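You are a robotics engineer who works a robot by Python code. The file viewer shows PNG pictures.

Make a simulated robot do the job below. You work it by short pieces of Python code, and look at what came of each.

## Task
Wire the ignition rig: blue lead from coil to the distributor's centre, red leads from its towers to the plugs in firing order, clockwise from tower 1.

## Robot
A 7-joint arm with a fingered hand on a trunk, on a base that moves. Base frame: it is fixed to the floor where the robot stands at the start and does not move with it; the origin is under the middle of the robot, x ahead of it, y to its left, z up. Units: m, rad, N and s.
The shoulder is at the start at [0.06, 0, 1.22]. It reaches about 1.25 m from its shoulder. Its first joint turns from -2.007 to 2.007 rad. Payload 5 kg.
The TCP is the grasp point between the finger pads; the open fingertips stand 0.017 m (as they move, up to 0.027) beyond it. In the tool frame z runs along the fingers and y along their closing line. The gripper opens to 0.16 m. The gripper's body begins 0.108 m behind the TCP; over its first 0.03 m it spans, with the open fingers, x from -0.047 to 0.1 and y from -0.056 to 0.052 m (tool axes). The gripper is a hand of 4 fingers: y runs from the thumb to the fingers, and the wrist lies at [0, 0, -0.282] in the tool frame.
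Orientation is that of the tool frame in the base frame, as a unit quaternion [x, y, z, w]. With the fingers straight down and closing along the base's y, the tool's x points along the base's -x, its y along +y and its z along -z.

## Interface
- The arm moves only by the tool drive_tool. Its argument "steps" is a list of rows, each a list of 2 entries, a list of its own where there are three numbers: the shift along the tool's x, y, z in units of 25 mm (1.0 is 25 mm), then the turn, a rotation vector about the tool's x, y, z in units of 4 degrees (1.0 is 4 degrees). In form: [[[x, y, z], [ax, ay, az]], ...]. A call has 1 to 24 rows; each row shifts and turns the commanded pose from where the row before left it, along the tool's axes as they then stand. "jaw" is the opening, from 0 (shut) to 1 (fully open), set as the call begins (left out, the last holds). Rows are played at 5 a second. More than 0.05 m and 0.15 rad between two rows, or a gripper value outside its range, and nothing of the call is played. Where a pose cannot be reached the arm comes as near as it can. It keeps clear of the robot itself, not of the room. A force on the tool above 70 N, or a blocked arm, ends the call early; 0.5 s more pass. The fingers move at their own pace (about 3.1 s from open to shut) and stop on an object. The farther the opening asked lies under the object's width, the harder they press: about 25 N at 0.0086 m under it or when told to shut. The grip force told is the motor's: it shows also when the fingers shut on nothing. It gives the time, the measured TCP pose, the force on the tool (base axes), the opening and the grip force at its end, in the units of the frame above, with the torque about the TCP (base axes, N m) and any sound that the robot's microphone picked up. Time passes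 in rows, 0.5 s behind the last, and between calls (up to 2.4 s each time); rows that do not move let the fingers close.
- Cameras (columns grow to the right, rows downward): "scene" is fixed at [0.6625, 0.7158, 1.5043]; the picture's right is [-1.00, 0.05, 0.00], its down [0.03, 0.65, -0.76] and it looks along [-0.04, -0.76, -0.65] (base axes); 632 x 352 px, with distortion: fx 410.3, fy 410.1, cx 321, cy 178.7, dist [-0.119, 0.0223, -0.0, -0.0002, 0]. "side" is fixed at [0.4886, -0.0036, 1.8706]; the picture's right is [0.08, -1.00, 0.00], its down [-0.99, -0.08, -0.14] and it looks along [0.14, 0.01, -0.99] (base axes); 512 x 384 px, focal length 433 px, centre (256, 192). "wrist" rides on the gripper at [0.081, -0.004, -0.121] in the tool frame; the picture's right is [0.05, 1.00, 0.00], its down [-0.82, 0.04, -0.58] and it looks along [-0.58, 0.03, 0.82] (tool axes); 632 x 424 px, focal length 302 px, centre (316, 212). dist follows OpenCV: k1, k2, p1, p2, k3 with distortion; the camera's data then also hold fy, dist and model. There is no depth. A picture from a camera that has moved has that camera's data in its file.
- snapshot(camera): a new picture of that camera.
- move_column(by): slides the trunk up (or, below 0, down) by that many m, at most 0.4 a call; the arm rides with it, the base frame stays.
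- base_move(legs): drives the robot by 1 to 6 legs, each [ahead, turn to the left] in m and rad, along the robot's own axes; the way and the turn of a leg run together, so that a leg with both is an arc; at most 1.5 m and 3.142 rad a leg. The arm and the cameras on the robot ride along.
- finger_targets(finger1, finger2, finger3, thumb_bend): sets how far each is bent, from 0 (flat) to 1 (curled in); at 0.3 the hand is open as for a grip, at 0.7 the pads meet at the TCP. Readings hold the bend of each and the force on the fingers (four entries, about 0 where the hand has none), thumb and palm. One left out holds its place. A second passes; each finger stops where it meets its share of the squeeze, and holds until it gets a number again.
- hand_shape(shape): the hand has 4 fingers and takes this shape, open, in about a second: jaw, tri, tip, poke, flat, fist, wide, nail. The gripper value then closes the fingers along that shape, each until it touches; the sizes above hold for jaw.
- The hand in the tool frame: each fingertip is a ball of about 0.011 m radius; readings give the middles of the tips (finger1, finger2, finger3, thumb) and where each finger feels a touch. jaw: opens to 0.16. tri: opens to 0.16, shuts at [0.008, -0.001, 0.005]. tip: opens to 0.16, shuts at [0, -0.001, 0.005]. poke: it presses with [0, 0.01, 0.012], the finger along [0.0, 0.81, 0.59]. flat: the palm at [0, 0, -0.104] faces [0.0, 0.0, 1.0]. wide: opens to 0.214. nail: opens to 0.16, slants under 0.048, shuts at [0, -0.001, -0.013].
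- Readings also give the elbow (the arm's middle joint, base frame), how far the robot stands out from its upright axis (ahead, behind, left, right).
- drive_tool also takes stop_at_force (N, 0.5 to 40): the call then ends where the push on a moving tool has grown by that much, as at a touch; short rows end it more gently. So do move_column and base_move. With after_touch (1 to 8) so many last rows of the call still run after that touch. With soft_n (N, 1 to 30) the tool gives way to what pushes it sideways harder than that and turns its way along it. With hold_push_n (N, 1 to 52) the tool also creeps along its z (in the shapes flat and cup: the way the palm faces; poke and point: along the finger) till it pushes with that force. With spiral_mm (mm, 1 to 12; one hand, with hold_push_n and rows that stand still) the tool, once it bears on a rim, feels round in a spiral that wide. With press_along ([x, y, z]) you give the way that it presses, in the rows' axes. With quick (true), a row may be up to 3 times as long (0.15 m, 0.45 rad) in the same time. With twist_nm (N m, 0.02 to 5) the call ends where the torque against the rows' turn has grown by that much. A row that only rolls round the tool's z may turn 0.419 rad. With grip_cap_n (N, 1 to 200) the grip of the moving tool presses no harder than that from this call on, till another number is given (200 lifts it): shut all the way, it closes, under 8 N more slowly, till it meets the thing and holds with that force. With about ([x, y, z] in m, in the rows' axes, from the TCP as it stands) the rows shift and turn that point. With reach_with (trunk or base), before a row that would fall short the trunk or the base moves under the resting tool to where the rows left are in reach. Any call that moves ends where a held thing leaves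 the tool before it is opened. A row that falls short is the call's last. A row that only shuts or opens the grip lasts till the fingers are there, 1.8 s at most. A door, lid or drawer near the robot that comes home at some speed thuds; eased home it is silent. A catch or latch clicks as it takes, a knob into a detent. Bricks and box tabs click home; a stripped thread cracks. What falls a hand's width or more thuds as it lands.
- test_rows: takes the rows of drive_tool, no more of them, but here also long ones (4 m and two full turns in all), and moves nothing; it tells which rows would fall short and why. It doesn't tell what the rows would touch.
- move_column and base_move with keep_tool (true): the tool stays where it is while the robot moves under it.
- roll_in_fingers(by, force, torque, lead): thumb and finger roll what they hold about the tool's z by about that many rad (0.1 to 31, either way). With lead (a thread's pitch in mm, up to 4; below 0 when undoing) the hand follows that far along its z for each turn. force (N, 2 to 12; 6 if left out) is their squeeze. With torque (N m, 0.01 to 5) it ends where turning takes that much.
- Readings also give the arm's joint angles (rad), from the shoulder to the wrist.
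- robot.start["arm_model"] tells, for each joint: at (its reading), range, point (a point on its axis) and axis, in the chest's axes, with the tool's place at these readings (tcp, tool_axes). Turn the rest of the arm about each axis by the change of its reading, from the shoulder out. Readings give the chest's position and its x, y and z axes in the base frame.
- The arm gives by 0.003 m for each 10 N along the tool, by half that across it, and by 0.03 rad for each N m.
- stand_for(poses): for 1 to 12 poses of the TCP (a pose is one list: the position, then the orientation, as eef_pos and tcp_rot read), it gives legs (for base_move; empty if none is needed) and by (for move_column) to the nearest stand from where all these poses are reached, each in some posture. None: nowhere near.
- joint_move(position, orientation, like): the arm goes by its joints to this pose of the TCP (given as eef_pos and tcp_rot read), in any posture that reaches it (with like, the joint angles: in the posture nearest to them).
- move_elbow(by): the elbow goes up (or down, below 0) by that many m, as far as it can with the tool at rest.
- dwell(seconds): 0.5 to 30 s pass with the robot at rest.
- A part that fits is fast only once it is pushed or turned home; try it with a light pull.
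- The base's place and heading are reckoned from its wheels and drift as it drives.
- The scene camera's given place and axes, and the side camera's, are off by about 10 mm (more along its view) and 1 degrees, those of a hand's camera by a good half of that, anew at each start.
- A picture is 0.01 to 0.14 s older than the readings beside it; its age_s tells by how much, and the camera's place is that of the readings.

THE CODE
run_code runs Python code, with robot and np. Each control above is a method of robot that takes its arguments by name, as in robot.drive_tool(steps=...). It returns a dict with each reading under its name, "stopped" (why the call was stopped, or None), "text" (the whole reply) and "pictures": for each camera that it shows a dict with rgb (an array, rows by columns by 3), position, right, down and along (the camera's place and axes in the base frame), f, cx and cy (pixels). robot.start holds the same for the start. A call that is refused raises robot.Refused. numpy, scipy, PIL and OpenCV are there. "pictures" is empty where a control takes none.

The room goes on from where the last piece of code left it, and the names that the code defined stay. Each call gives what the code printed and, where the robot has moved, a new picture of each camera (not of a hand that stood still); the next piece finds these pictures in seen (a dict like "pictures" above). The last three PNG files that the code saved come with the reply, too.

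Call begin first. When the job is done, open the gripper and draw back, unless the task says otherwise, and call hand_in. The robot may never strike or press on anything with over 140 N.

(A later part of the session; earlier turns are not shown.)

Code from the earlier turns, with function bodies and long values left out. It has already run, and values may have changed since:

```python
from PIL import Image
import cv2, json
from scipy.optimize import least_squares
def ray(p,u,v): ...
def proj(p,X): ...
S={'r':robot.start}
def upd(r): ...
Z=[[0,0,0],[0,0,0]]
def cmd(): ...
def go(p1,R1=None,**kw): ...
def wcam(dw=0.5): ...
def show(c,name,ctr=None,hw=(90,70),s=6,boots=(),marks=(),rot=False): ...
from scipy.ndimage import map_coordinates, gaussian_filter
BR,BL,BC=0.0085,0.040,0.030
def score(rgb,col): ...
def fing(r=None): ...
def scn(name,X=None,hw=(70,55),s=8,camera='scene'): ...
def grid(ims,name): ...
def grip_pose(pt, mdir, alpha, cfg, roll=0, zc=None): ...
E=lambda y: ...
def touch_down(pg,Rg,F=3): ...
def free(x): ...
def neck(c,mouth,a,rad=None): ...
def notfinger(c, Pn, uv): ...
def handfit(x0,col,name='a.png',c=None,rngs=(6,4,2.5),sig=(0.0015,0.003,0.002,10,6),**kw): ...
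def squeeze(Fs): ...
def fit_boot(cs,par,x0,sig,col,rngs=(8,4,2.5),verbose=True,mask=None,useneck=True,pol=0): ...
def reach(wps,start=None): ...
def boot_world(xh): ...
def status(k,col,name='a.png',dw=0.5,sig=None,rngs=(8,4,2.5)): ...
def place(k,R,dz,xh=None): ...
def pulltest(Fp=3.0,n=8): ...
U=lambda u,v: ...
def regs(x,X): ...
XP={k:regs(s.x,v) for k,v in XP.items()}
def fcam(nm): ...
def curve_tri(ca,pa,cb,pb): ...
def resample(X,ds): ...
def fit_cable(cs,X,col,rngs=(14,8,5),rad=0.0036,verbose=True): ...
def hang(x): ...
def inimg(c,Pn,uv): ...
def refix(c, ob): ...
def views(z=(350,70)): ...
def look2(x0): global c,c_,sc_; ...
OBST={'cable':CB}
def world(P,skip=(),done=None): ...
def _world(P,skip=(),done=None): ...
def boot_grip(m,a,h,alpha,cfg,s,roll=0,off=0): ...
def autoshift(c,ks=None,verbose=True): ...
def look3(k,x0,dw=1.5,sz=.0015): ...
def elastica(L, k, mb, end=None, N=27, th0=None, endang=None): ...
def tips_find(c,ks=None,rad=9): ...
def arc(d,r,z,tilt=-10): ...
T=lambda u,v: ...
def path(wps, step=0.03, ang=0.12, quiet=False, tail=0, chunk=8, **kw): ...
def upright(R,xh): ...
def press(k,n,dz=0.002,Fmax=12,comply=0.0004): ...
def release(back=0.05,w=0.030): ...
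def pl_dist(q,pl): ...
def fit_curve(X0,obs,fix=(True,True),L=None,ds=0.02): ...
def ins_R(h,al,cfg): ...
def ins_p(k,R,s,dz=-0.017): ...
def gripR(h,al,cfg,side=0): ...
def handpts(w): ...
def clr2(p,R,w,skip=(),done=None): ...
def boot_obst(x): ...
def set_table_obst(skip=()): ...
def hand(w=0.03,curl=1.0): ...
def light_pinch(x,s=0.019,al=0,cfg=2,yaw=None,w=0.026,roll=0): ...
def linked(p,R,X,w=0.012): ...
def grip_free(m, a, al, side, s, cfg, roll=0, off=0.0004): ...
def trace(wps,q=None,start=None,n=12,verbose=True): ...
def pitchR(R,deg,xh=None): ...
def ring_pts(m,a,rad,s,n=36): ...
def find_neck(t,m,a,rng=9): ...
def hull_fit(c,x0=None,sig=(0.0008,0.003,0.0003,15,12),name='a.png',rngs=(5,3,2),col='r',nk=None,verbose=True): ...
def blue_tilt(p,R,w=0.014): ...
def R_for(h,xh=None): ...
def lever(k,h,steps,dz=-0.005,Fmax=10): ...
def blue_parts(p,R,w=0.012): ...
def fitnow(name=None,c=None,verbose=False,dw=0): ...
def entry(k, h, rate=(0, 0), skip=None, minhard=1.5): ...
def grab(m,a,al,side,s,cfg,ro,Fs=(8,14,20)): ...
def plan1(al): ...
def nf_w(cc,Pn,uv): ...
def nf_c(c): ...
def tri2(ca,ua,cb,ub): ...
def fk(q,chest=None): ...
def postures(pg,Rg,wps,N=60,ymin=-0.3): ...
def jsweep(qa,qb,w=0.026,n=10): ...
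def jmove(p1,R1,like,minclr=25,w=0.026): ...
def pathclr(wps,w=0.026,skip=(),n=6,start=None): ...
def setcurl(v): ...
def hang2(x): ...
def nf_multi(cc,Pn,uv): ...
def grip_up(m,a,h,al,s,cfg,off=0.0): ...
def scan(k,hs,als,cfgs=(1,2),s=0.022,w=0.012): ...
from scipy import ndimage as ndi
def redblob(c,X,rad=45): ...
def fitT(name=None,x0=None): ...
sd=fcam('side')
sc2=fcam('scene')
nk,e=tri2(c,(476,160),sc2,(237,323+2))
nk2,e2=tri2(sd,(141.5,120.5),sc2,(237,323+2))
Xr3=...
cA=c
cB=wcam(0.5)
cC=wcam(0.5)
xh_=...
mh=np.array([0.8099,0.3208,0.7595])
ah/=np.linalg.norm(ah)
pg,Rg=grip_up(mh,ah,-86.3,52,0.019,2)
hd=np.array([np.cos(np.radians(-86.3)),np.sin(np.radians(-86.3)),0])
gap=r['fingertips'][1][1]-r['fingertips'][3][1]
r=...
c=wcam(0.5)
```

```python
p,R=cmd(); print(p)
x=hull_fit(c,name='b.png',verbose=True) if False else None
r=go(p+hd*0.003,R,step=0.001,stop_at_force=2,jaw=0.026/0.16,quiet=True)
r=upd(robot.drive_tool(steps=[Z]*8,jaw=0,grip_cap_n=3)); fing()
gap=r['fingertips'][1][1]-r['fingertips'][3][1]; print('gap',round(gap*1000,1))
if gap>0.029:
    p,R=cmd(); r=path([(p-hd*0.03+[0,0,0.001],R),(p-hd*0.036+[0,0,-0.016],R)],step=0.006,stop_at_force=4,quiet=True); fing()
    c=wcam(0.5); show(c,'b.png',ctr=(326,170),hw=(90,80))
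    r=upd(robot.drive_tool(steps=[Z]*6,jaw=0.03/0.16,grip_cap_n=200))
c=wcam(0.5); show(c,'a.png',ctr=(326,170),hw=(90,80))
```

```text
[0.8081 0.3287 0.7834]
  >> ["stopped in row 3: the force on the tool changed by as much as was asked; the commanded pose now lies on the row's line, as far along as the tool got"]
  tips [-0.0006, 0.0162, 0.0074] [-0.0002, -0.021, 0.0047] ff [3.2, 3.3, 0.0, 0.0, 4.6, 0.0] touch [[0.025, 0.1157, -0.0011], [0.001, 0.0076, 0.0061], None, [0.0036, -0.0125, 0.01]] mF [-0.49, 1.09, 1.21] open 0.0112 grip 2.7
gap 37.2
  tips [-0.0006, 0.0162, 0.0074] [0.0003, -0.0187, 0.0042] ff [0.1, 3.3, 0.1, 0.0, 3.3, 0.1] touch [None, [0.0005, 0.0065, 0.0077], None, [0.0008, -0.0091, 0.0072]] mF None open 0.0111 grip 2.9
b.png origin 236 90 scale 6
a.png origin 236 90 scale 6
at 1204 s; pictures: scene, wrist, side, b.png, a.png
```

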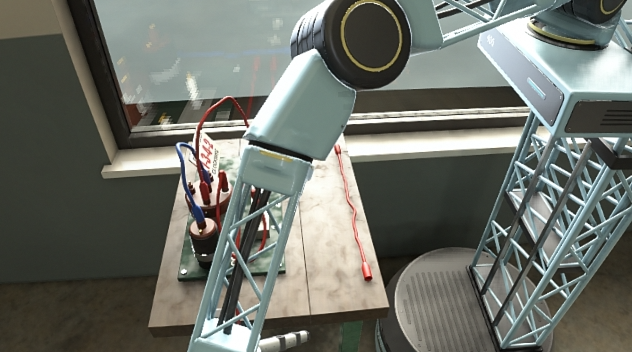

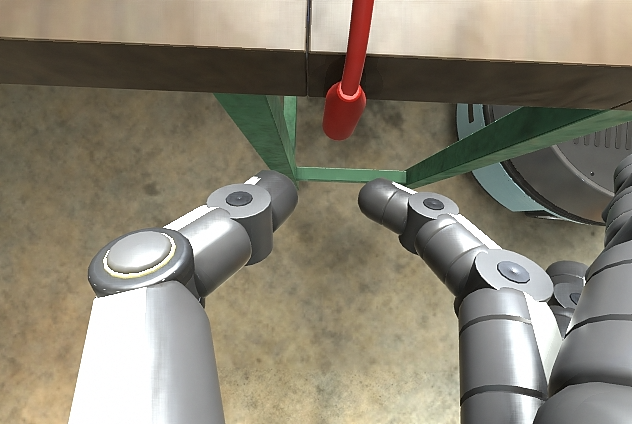

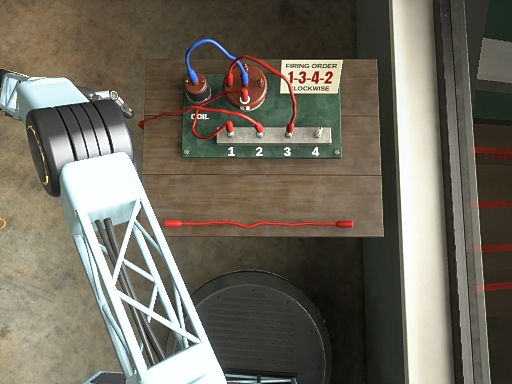

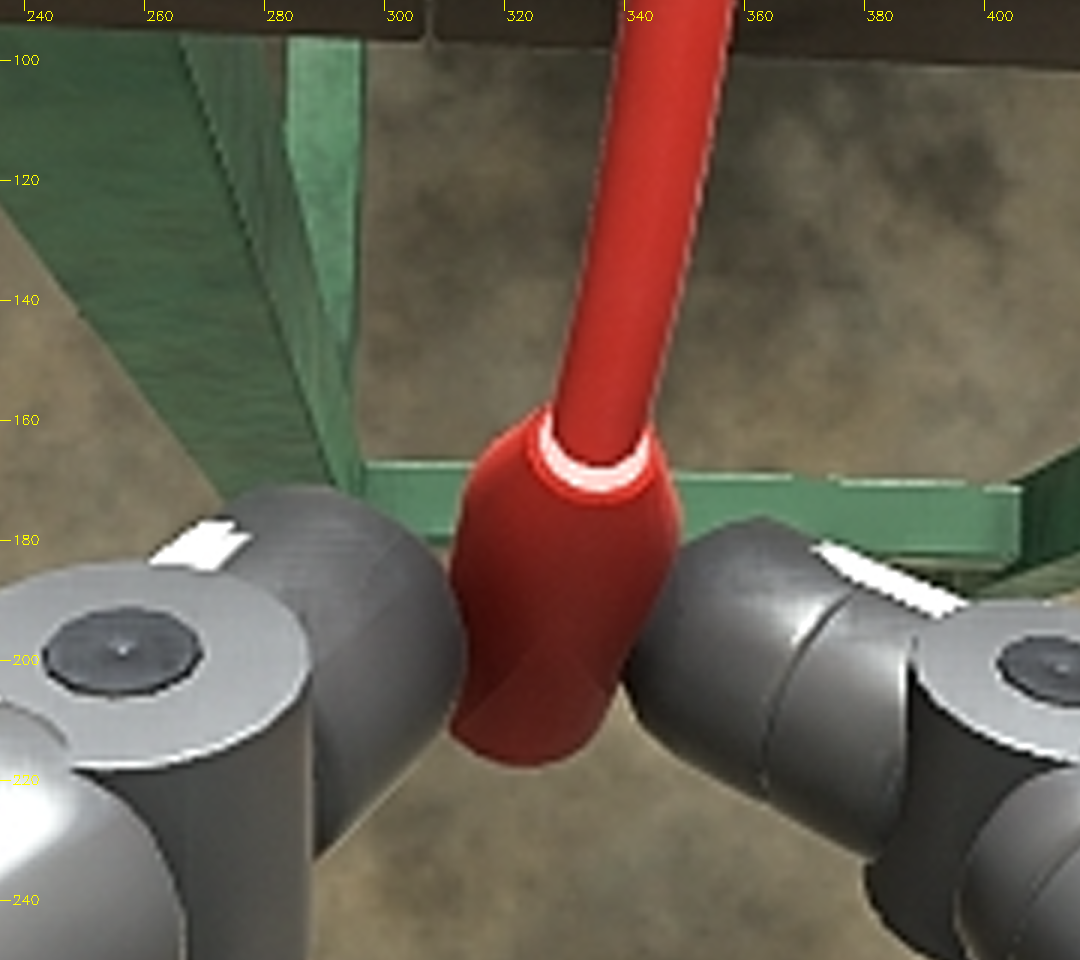

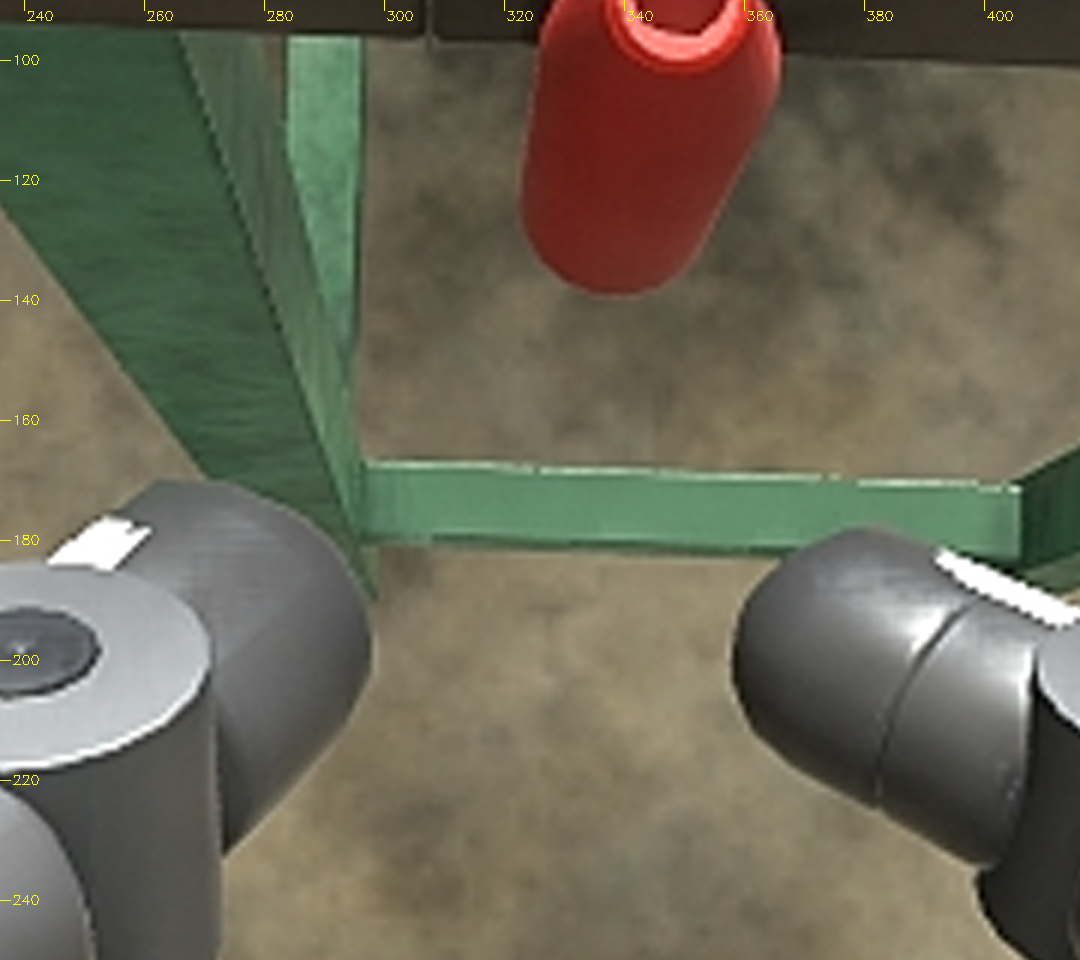

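```python
cA=c; p,R=cmd()
r=go(p+R[:,1]*0.04+[0,0.0,0.02],R,quiet=True); cB=wcam(0.5)
r=go(p-R[:,1]*0.04+[0,0.03,0.0],R,quiet=True); cC=wcam(0.5)
show(cB,'b.png',ctr=proj(cB,[0.808,0.32,0.778]),hw=(50,45),s=9); show(cC,'c.png',ctr=proj(cC,[0.808,0.32,0.778]),hw=(50,45),s=9); show(cA,'a.png',ctr=proj(cA,[0.808,0.32,0.778]),hw=(50,45),s=9)
```

```text
b.png origin 201 76 scale 9
c.png origin 378 4 scale 9
a.png origin 283 64 scale 9
at 1207 s; pictures: scene, wrist, side, b.png, c.png, a.png
```

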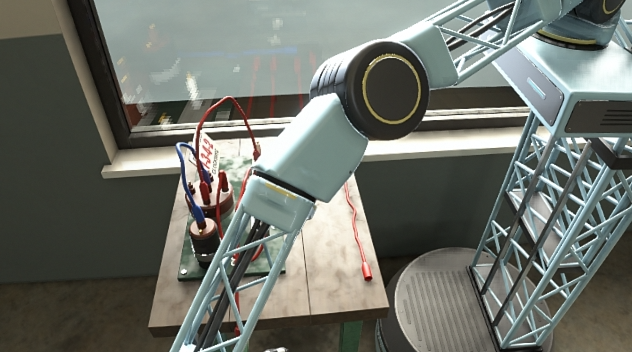

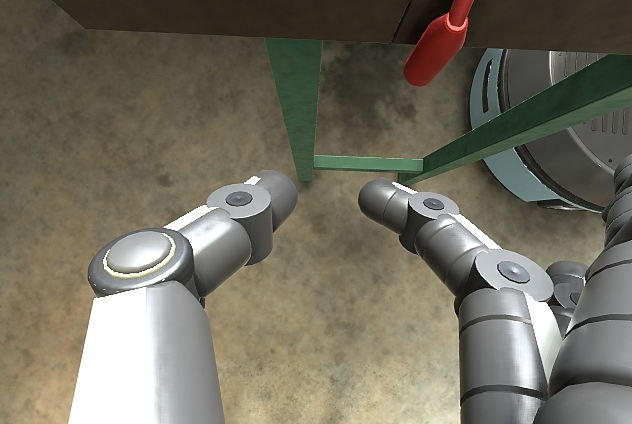

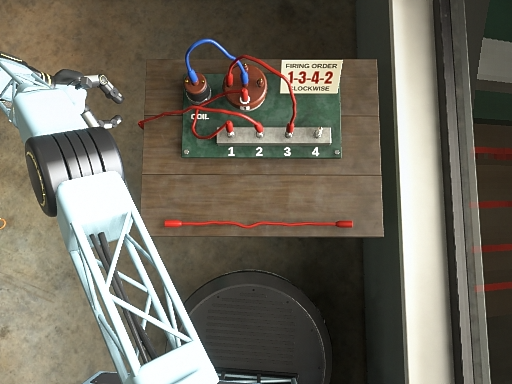

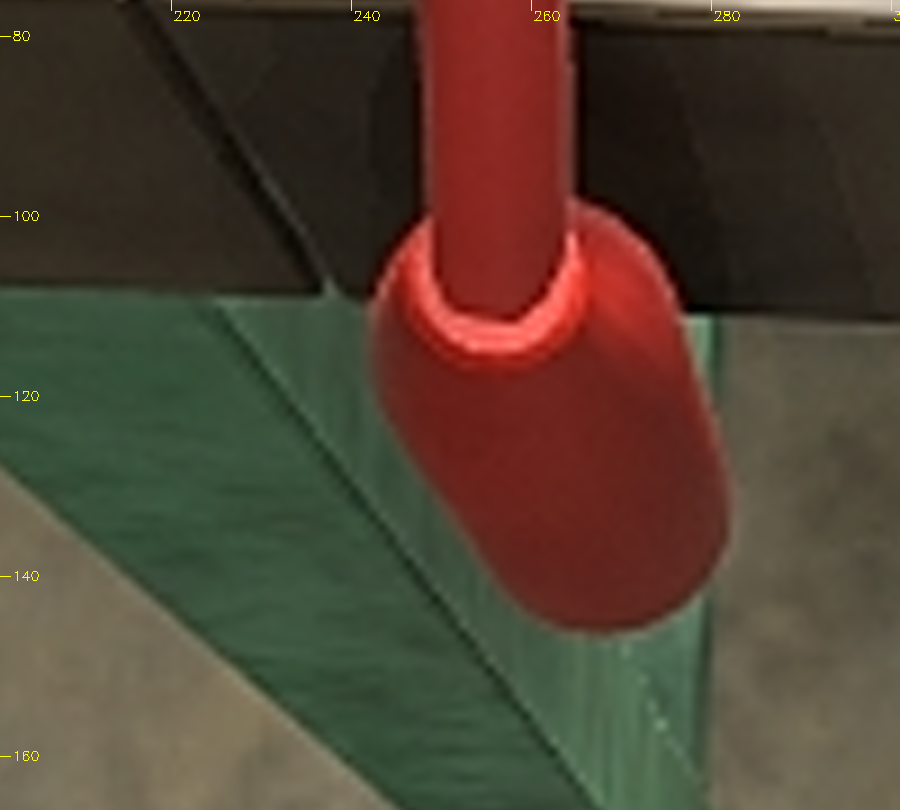

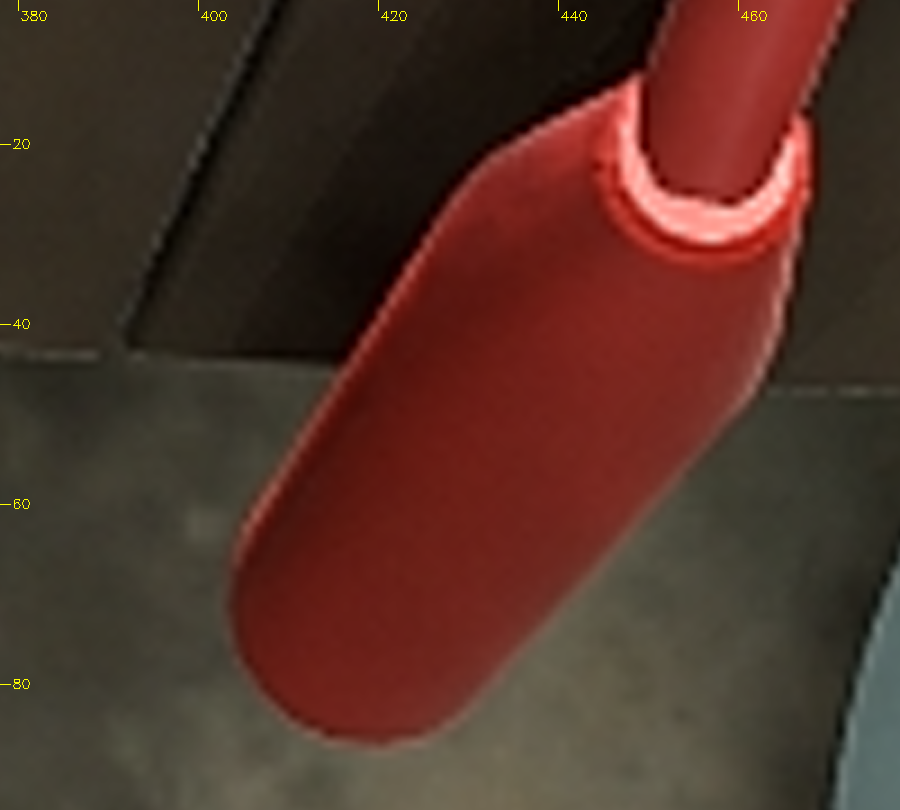

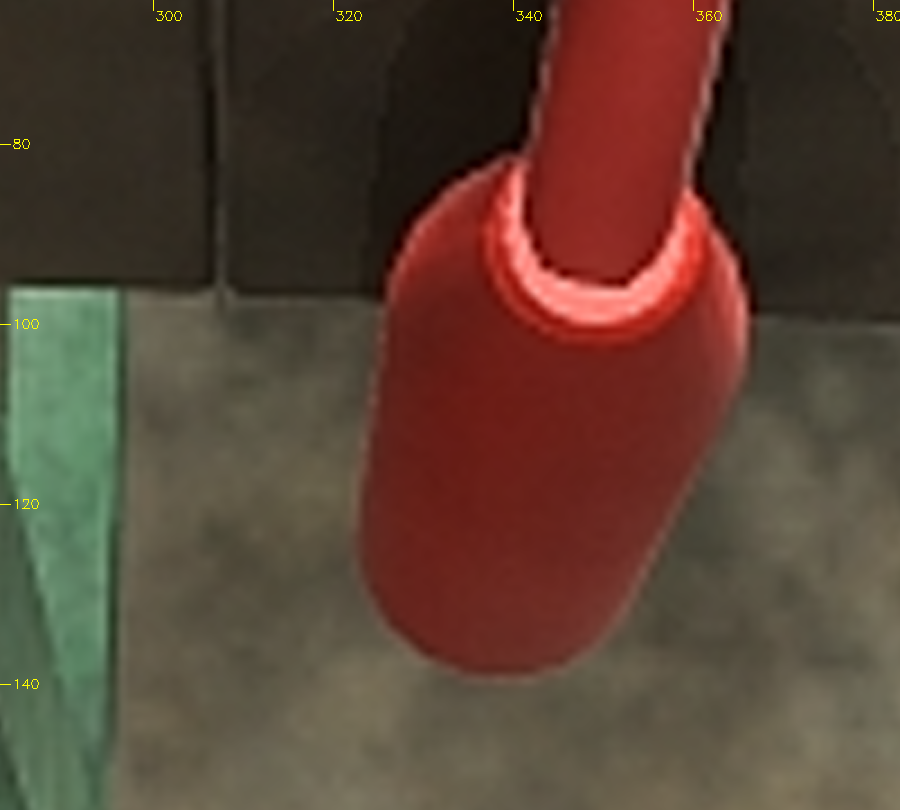

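```python
def multi_fit(cs,nks,x0,par=hang2,rngs=(6,3,2),sig=(0.005,0.005,0.005,10,10)):
    x0=np.array(x0,float); x=x0.copy(); sig=np.array(sig); SC=[gaussian_filter(score(c_['rgb'],'r'),0.6) for c_ in cs]
    def allp(x):
        m,a=par(x); return np.concatenate([ring_pts(m,a,BR,s_,48) for s_ in (0,0.01,0.02,BC)])
    def nres(x):
        m,a=par(x); return np.concatenate([(proj(c_,m-a*BL).ravel()-np.array(n_))/0.4 for c_,n_ in zip(cs,nks) if n_ is not None])
    x=least_squares(lambda x:np.r_[(x-x0)/sig,nres(x)],x,x_scale=sig).x
    for rng in rngs:
        D=[]
        for c_,sc_ in zip(cs,SC):
            P=allp(x); uv=proj(c_,P); idx=cv2.convexHull(uv.astype(np.float32),returnPoints=False).ravel(); H=uv[idx]
            tg=np.roll(H,-1,0)-np.roll(H,1,0); n=np.c_[tg[:,1],-tg[:,0]]; n/=np.linalg.norm(n,axis=1)[:,None]; n*=np.sign(((H-H.mean(0))*n).sum(1))[:,None]
            tt=np.arange(-rng-1,rng+1.01,0.25); Q=H[:,None]+tt[None,:,None]*n[:,None]
            prof=map_coordinates(sc_,[Q[...,1]-.5,Q[...,0]-.5],order=1); g=prof[:,:-8]-prof[:,8:]; j=g.argmax(1)
            ok=(g.max(1)>0.2)&(j>0)&(j<g.shape[1]-1)&nf_multi(c_,P[idx],H); D.append((c_,idx,H+tt[4:-4][j][:,None]*n,n,ok))
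        s=least_squares(lambda x:np.concatenate([(x-x0)/sig,nres(x)]+[((proj(c_,allp(x)[idx])-E_)*n).sum(1)[ok]/0.8 for c_,idx,E_,n,ok in D]),x,loss='soft_l1',x_scale=sig); x=s.x
    print('multi',x,'neck res',(nres(x)*0.4).round(1),'n',[int(d[4].sum()) for d in D]); return x
xh_=multi_fit([cA,cB,cC],[(349,90.5),(256.3,106),(457,20.5)],[0.806,0.322,0.752,0,0]); mh,ah=hang2(xh_); print(mh,ah,'pinch',mh-ah*0.022,'edge',0.288+(mh[0]-0.516)*0.064)
show(cA,'a.png',ctr=proj(cA,mh-ah*0.02),hw=(50,45),s=7,boots=[(mh,ah)]); show(cC,'b.png',ctr=proj(cC,mh-ah*0.02),hw=(50,45),s=7,boots=[(mh,ah)])
for al in (35,40,45,50,55): print(al,[(s_,clr2(*grip_up(mh,ah,-86.3,al,s_,2),0.026)[0]) for s_ in (0.018,0.022)])
```

```text
multi [0.8036 0.3175 0.7541 0.3947 0.2407] neck res [ 0.8 -2.  -0.8 -1.3  0.3 -0.2] n [44, 42, 40]
[0.8036 0.3175 0.7541] [ 0.0069  0.0042 -1.    ] pinch [0.8034 0.3174 0.7761] edge 0.3064040319682746
a.png origin 293 63 scale 7
b.png origin 385 4 scale 7
35 [(0.018, (-6.6, 'ttip', 'table')), (0.022, (-6.6, 'ttip', 'table'))]
40 [(0.018, (-6.3, 'ttip', 'table')), (0.022, (-6.4, 'ttip', 'table'))]
45 [(0.018, (-6.0, 'ttip', 'table')), (0.022, (-6.0, 'ttip', 'table'))]
50 [(0.018, (-5.6, 'ttip', 'table')), (0.022, (-5.6, 'ttip', 'table'))]
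55 [(0.018, (-5.8, 'f1', 'table')), (0.022, (-5.1, 'ttip', 'table'))]
at 1207 s; pictures: a.png, b.png
```

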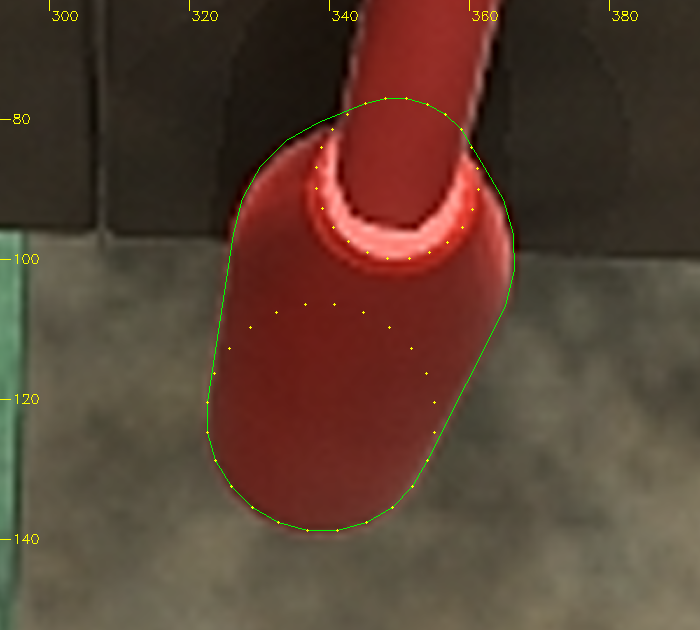

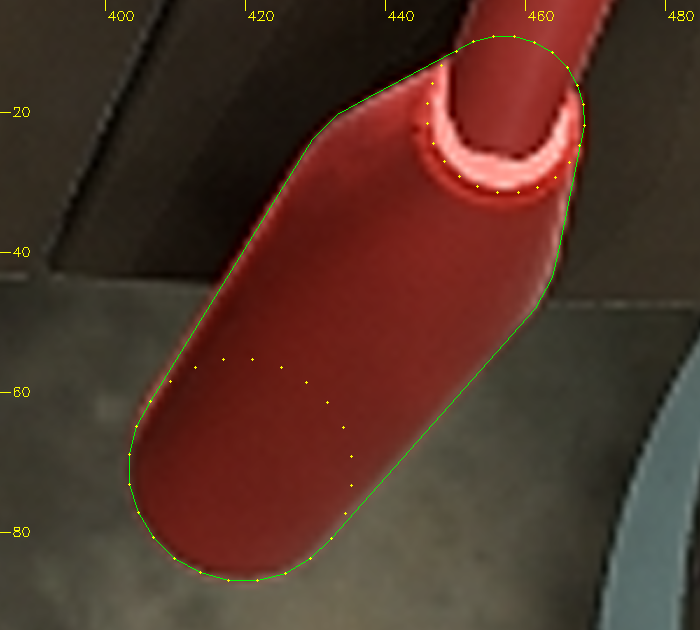

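```python
pg,Rg=grip_up(mh+[0,0.0005,0],ah,-86.3,45,0.020,2)
r=go(pg-hd*0.03+[0,0,0.012],Rg,step=0.015,jaw=0.026/0.16,quiet=True)
r=go(pg-hd*0.010,Rg,step=0.005,stop_at_force=2,quiet=True)
r=go(pg,Rg,step=0.001,stop_at_force=2,quiet=True); print('short by',((pg-cmd()[0])@hd*1000).round(1))
p,R=cmd(); go(p-hd*0.0005,R,step=0.001,quiet=True)
r=upd(robot.drive_tool(steps=[Z]*8,jaw=0,grip_cap_n=3)); fing()
gap=r['fingertips'][1][1]-r['fingertips'][3][1]; print('gap',round(gap*1000,1))
if gap>0.029:
    p,R=cmd(); r=path([(p-hd*0.025+[0,0,0.001],R),(p-hd*0.040+[-0.012,0,-0.022],R)],step=0.005,stop_at_force=4,tail=6,quiet=True); fing()
    if not r['stopped']:
        r=go(p-hd*0.020+[-0.012,0,-0.016],R,step=0.003,quiet=True); fing()
    r=upd(robot.drive_tool(steps=[Z]*6,jaw=0.028/0.16,grip_cap_n=200))
c=wcam(0.5); show(c,'a.png',ctr=(326,170),hw=(90,80))
```

```text
>> ["stopped in row 8: the force on the tool changed by as much as was asked; the commanded pose now lies on the row's line, as far along as the tool got"]
short by 6.4
  tips [0.0001, 0.015, 0.0062] [0.0004, -0.0184, 0.0049] ff [3.5, 2.3, 0.1, 0.0, 2.2, 0.0] touch [[0.0306, 0.1162, 0.0007], [0.0014, 0.0071, 0.0098], None, [0.0039, -0.0093, 0.0073]] mF [-0.56, 1.11, 0.96] open 0.0102 grip 3.1
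gap 33.4
  >> ['stopped in row 5: the held thing left the tool; the commanded pose is now the measured one']
  tips [0.0001, 0.0086, 0.0058] [0.0, -0.0143, 0.0039] ff [0.0, 0.0, 0.0, 0.1, 0.0, 0.0] touch None mF None open 0.0019 grip 0.0
a.png origin 236 90 scale 6
at 1219 s; pictures: scene, wrist, side, a.png
```

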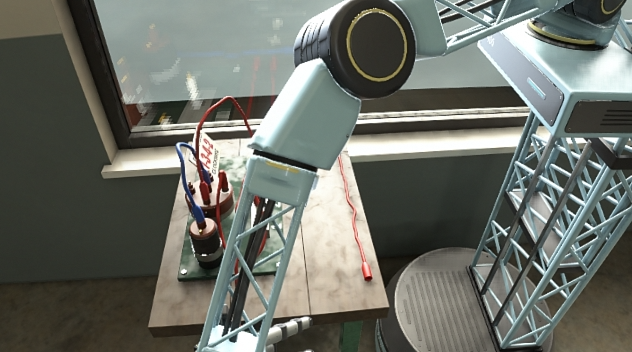

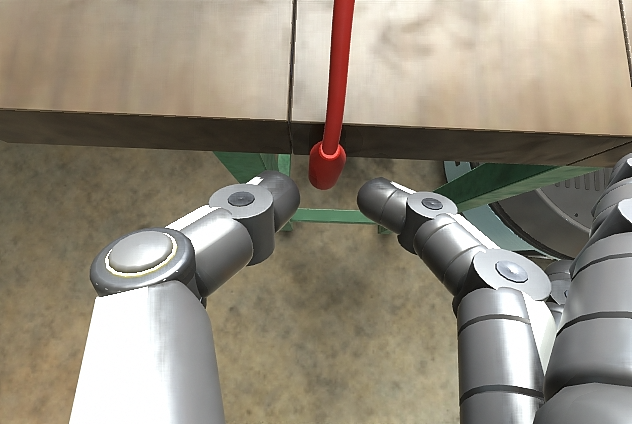

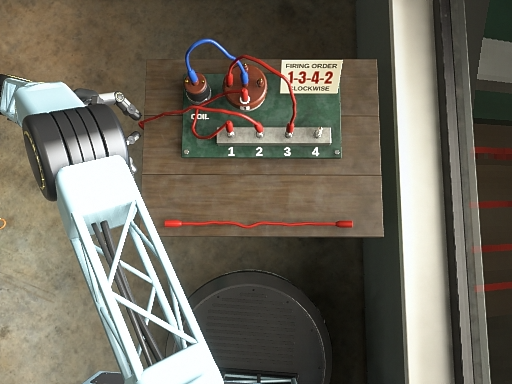

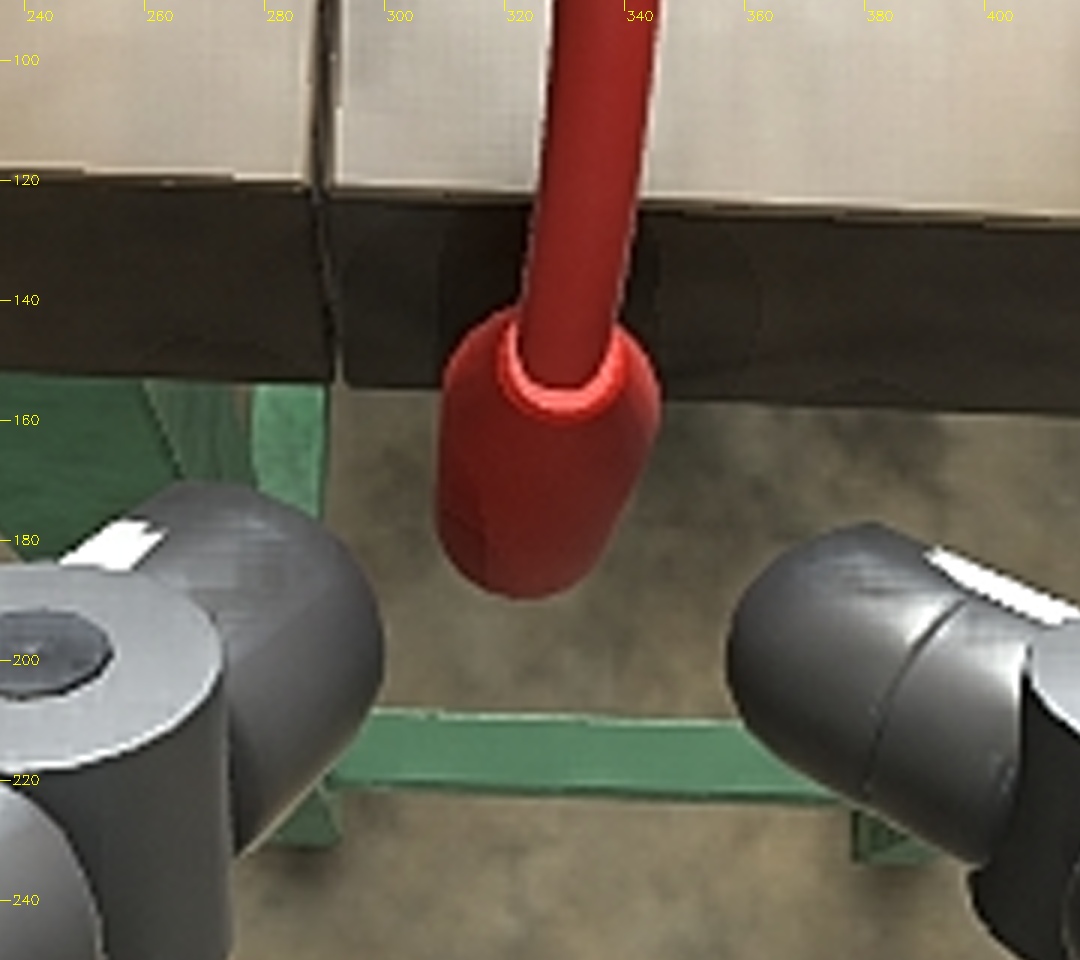

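```python
p,R=cmd(); r=go(p-hd*0.05+[0,0,0.03],R,quiet=True)
r=upd(robot.hand_shape(shape='nail'))
r=upd(robot.drive_tool(steps=[Z]*14,jaw=0.026/0.16,grip_cap_n=200)); print(r['fingertips'],r['opening']); cA=wcam(0.5)
r=upd(robot.drive_tool(steps=[Z]*4,jaw=0.013/0.16,grip_cap_n=200)); print(r['fingertips'],r['opening']); cB=wcam(0.5)
show(cA,'a.png',ctr=(326,230),hw=(270,100),s=2); show(cB,'b.png',ctr=(326,230),hw=(270,100),s=2); show(cB,'c.png',ctr=(326,215),hw=(90,50),s=6)
r=upd(robot.drive_tool(steps=[Z]*4,jaw=0.026/0.16,grip_cap_n=200))
```

```text
[[0.0306, 0.1154, -0.0073], [-0.0001, 0.0237, -0.0114], [-0.0304, 0.1238, -0.0136], [0.0001, -0.0262, -0.0143]] 0.0264
[[0.0298, 0.124, -0.0156], [0.0001, 0.017, -0.0112], [-0.029, 0.1253, -0.0148], [0.0001, -0.0185, -0.0146]] 0.0121
a.png origin 56 130 scale 2
b.png origin 56 130 scale 2
c.png origin 236 165 scale 6
at 1231 s; pictures: scene, wrist, side, a.png, b.png, c.png
```

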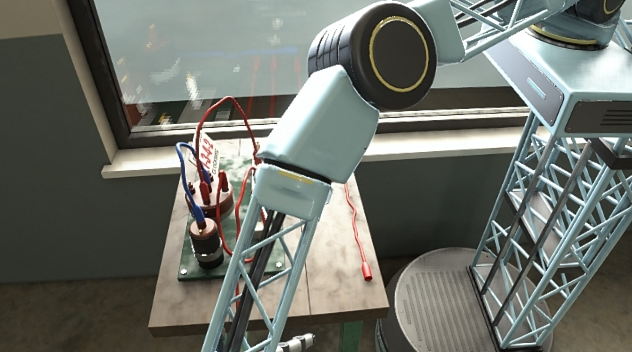

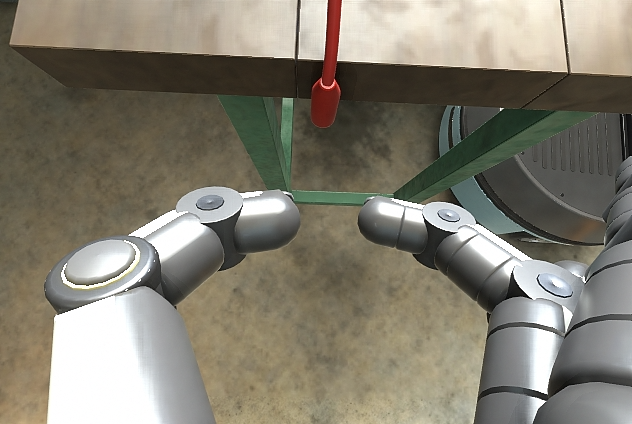

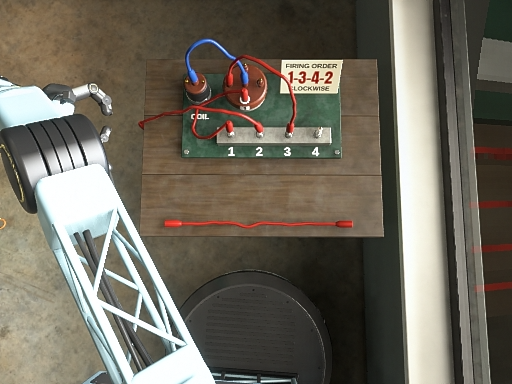

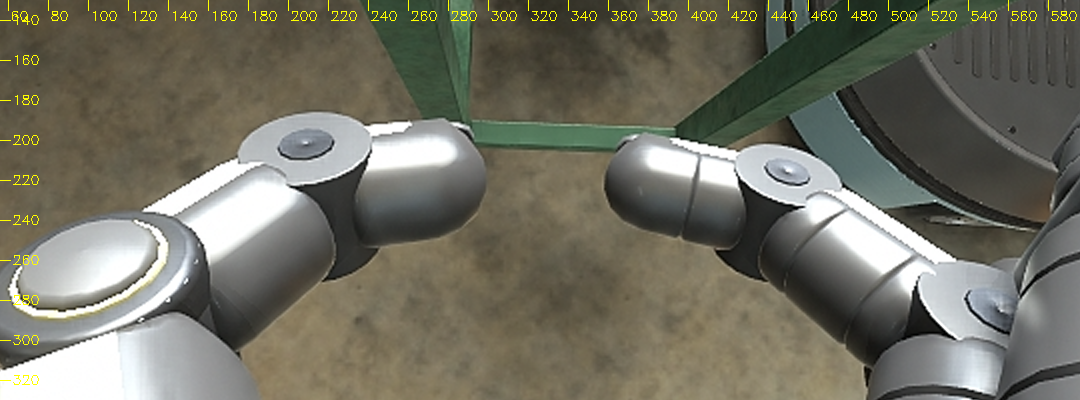

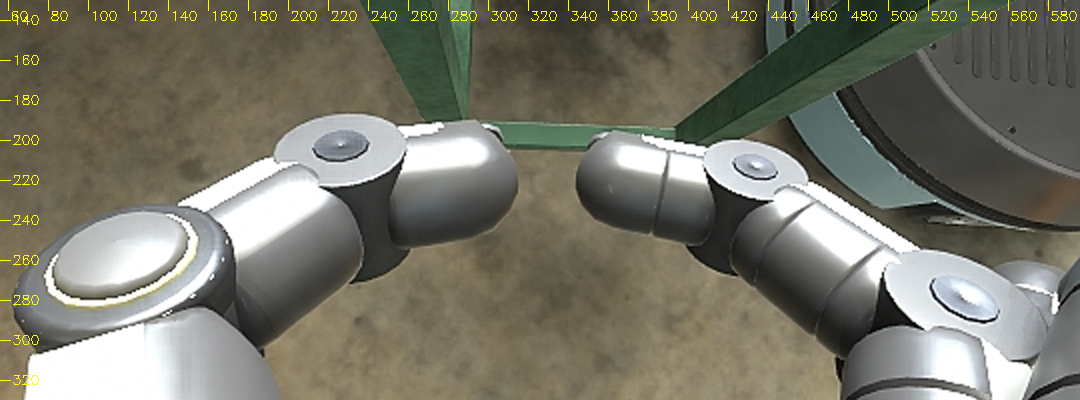

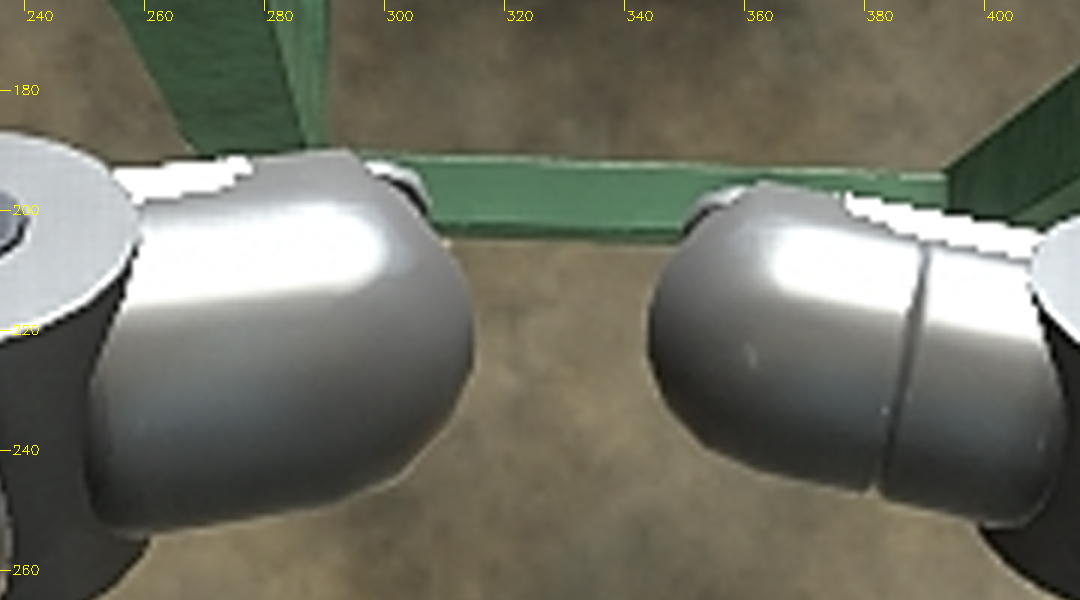

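```python
r=upd(robot.hand_shape(shape='tip'))
r=upd(robot.drive_tool(steps=[Z]*14,jaw=0.026/0.16,grip_cap_n=200))
p,R=cmd(); r=go(np.array([0.81,0.30,0.90]),R,quiet=True); cA=wcam(0.5)
r=go(np.array([0.77,0.30,0.90]),R,quiet=True); cB=wcam(0.5); sd=fcam('side')
def centreline(c,vs,u0,u1):
    sc_=score(c['rgb'],'r'); out=[]
    for v in vs:
        row=sc_[v,u0:u1]>0.25; lab,n_=ndi.label(row)
        if n_: k=np.argmax([(lab==i+1).sum() for i in range(n_)]); out.append((u0+np.where(lab==k+1)[0].mean()+0.5,v+0.5))
    return out
Image.fromarray(np.hstack([cA['rgb'],cB['rgb']])).save('a.png')
```

```text
at 1241 s; pictures: scene, wrist, side, a.png
```

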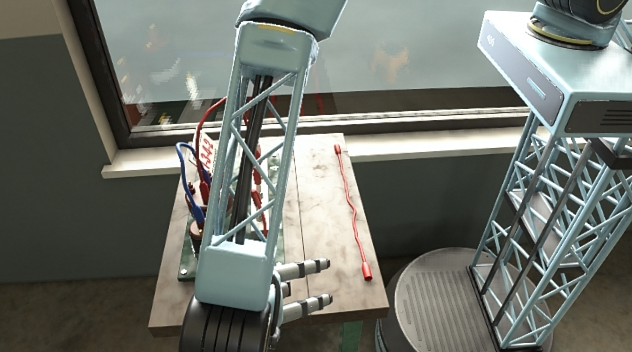

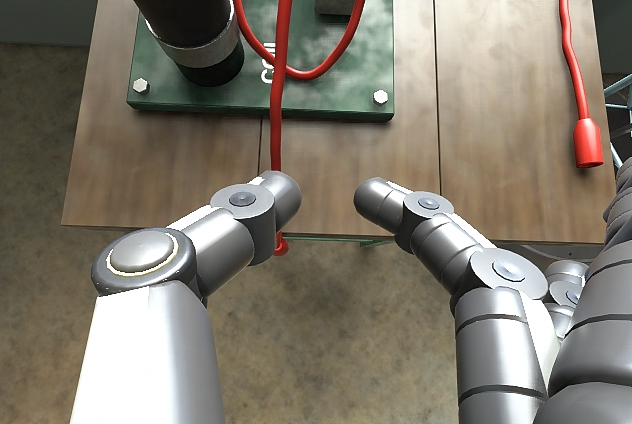

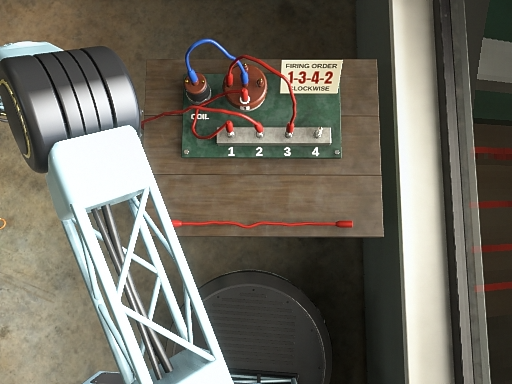

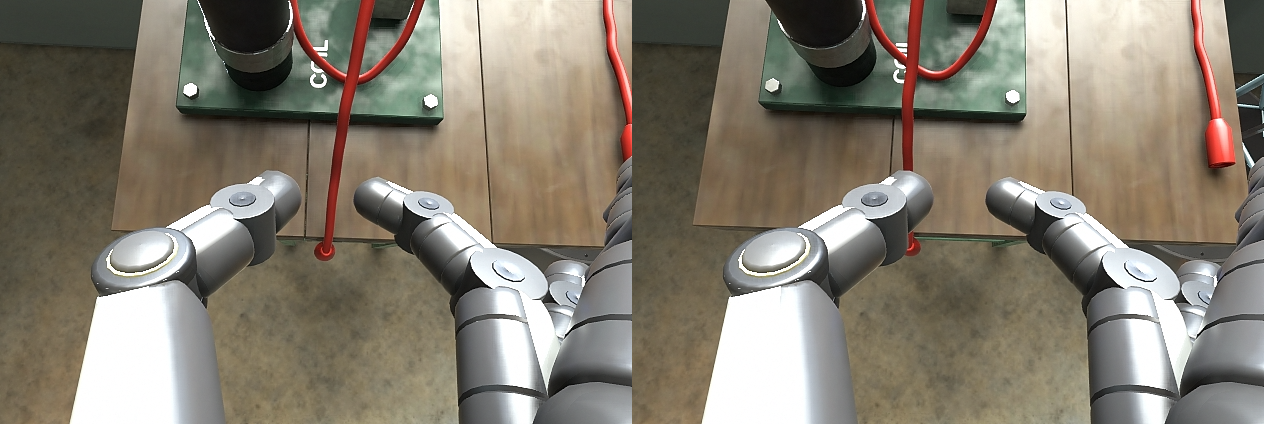

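```python
LA=centreline(cA,range(5,235,10),320,385); LB=centreline(cB,list(range(5,60,10))+list(range(95,170,10)),265,295)
LA=[q for q in LA if not 65<q[1]<92]
pts=[]
for q in LB:
    o,d=ray(cB,*q); zs=np.linspace(0.80,0.95,301); P=o+d*((zs-o[2])/d[2])[:,None]
    e=pl_dist(proj(cA,P),np.array(LA)); pts.append(P[e.argmin()])
pts=np.array(pts); print(pts.round(4))
k=pts[:,1]>0.21; fx=np.polyfit(pts[k,1],pts[k,0],1); fz=np.polyfit(pts[k,1],pts[k,2],1); yq=0.25; Pq=np.array([np.polyval(fx,yq),yq,np.polyval(fz,yq)]); print(Pq,fx,fz)
Rq=R_for(-85,np.array([0,0,0,50,0])); pq=Pq-Rq@np.array([0,-0.001,0.005]); setcurl(1); print(clr2(pq,Rq,0.026,('r3',)))
```

```text
[[0.801  0.2033 0.909 ]
 [0.8015 0.2072 0.907 ]
 [0.8018 0.2108 0.9045]
 [0.802  0.2137 0.901 ]
 [0.802  0.2163 0.897 ]
 [0.8024 0.2201 0.894 ]
 [0.8042 0.2372 0.883 ]
 [0.8045 0.2409 0.8785]
 [0.8043 0.2446 0.8735]
 [0.8044 0.2493 0.87  ]
 [0.8045 0.2534 0.8645]
 [0.8046 0.2577 0.859 ]
 [0.8044 0.2622 0.853 ]
 [0.8043 0.2674 0.848 ]]
[0.8042 0.25   0.8671] [0.0527 0.791 ] [-0.954   1.1056]
((36.3, 'f3', 'table'), (68.7, 'ttip', 'r1'))
at 1241 s; pictures: none, as the robot has not moved
```

```python
r=go(pq-Rq[:,2]*0.03,Rq,quiet=True); r=go(pq,Rq,step=0.006,stop_at_force=2,tail=1,quiet=True)
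c=wcam(0.5); show(c,'a.png',ctr=(326,200))
r=upd(robot.drive_tool(steps=[Z]*6,jaw=0,grip_cap_n=12)); fing()
c=wcam(0); show(c,'b.png',ctr=(326,200))
r=go(pq+[-0.005,0.05,-0.025],Rq,step=0.004,stop_at_force=2.5,tail=3); fing()
c=wcam(0); show(c,'c.png',ctr=(326,200))
```

```text
a.png origin 236 130 scale 6
  tips [0.0002, 0.0122, 0.0072] [-0.0005, -0.0145, 0.0052] ff [0.0, 0.0, 0.0, 0.1, 0.0, 0.0] touch None mF [0.1, -0.03, -0.04] open 0.0 grip 11.8
b.png origin 236 130 scale 6
  >> ["stopped in row 11: the force on the tool changed by as much as was asked; the commanded pose now lies on the row's line, as far along as the tool got"]
pos [0.7989, 0.2862, 0.8538] q [0.692, -0.635, 0.252, 0.232] F [0.3, -2.0, 0.8] T [-0.03, 0.02, 0.01] open 0.0 ff 11.9 stop stopped in row 11: the force on the tool changed by as much as was asked; the commanded pose now lies on the row's line, as far along as the tool got t 1248.9
  err mm [  1.  -16.9   7.8] deg [-0.08  0.05 -0.1 ] q [-0.326, 1.363, 0.543, 1.33, 1.958, -1.36, 1.286] elbow [0.641, 0.1811, 1.4015]
  tips [0.0002, 0.0122, 0.0072] [-0.0005, -0.0145, 0.0052] ff [0.0, 0.1, 0.1, 0.0, 0.0, 0.1] touch None mF None open 0.0 grip 11.9
c.png origin 236 130 scale 6
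at 1249 s; pictures: scene, wrist, side, a.png, b.png, c.png
```

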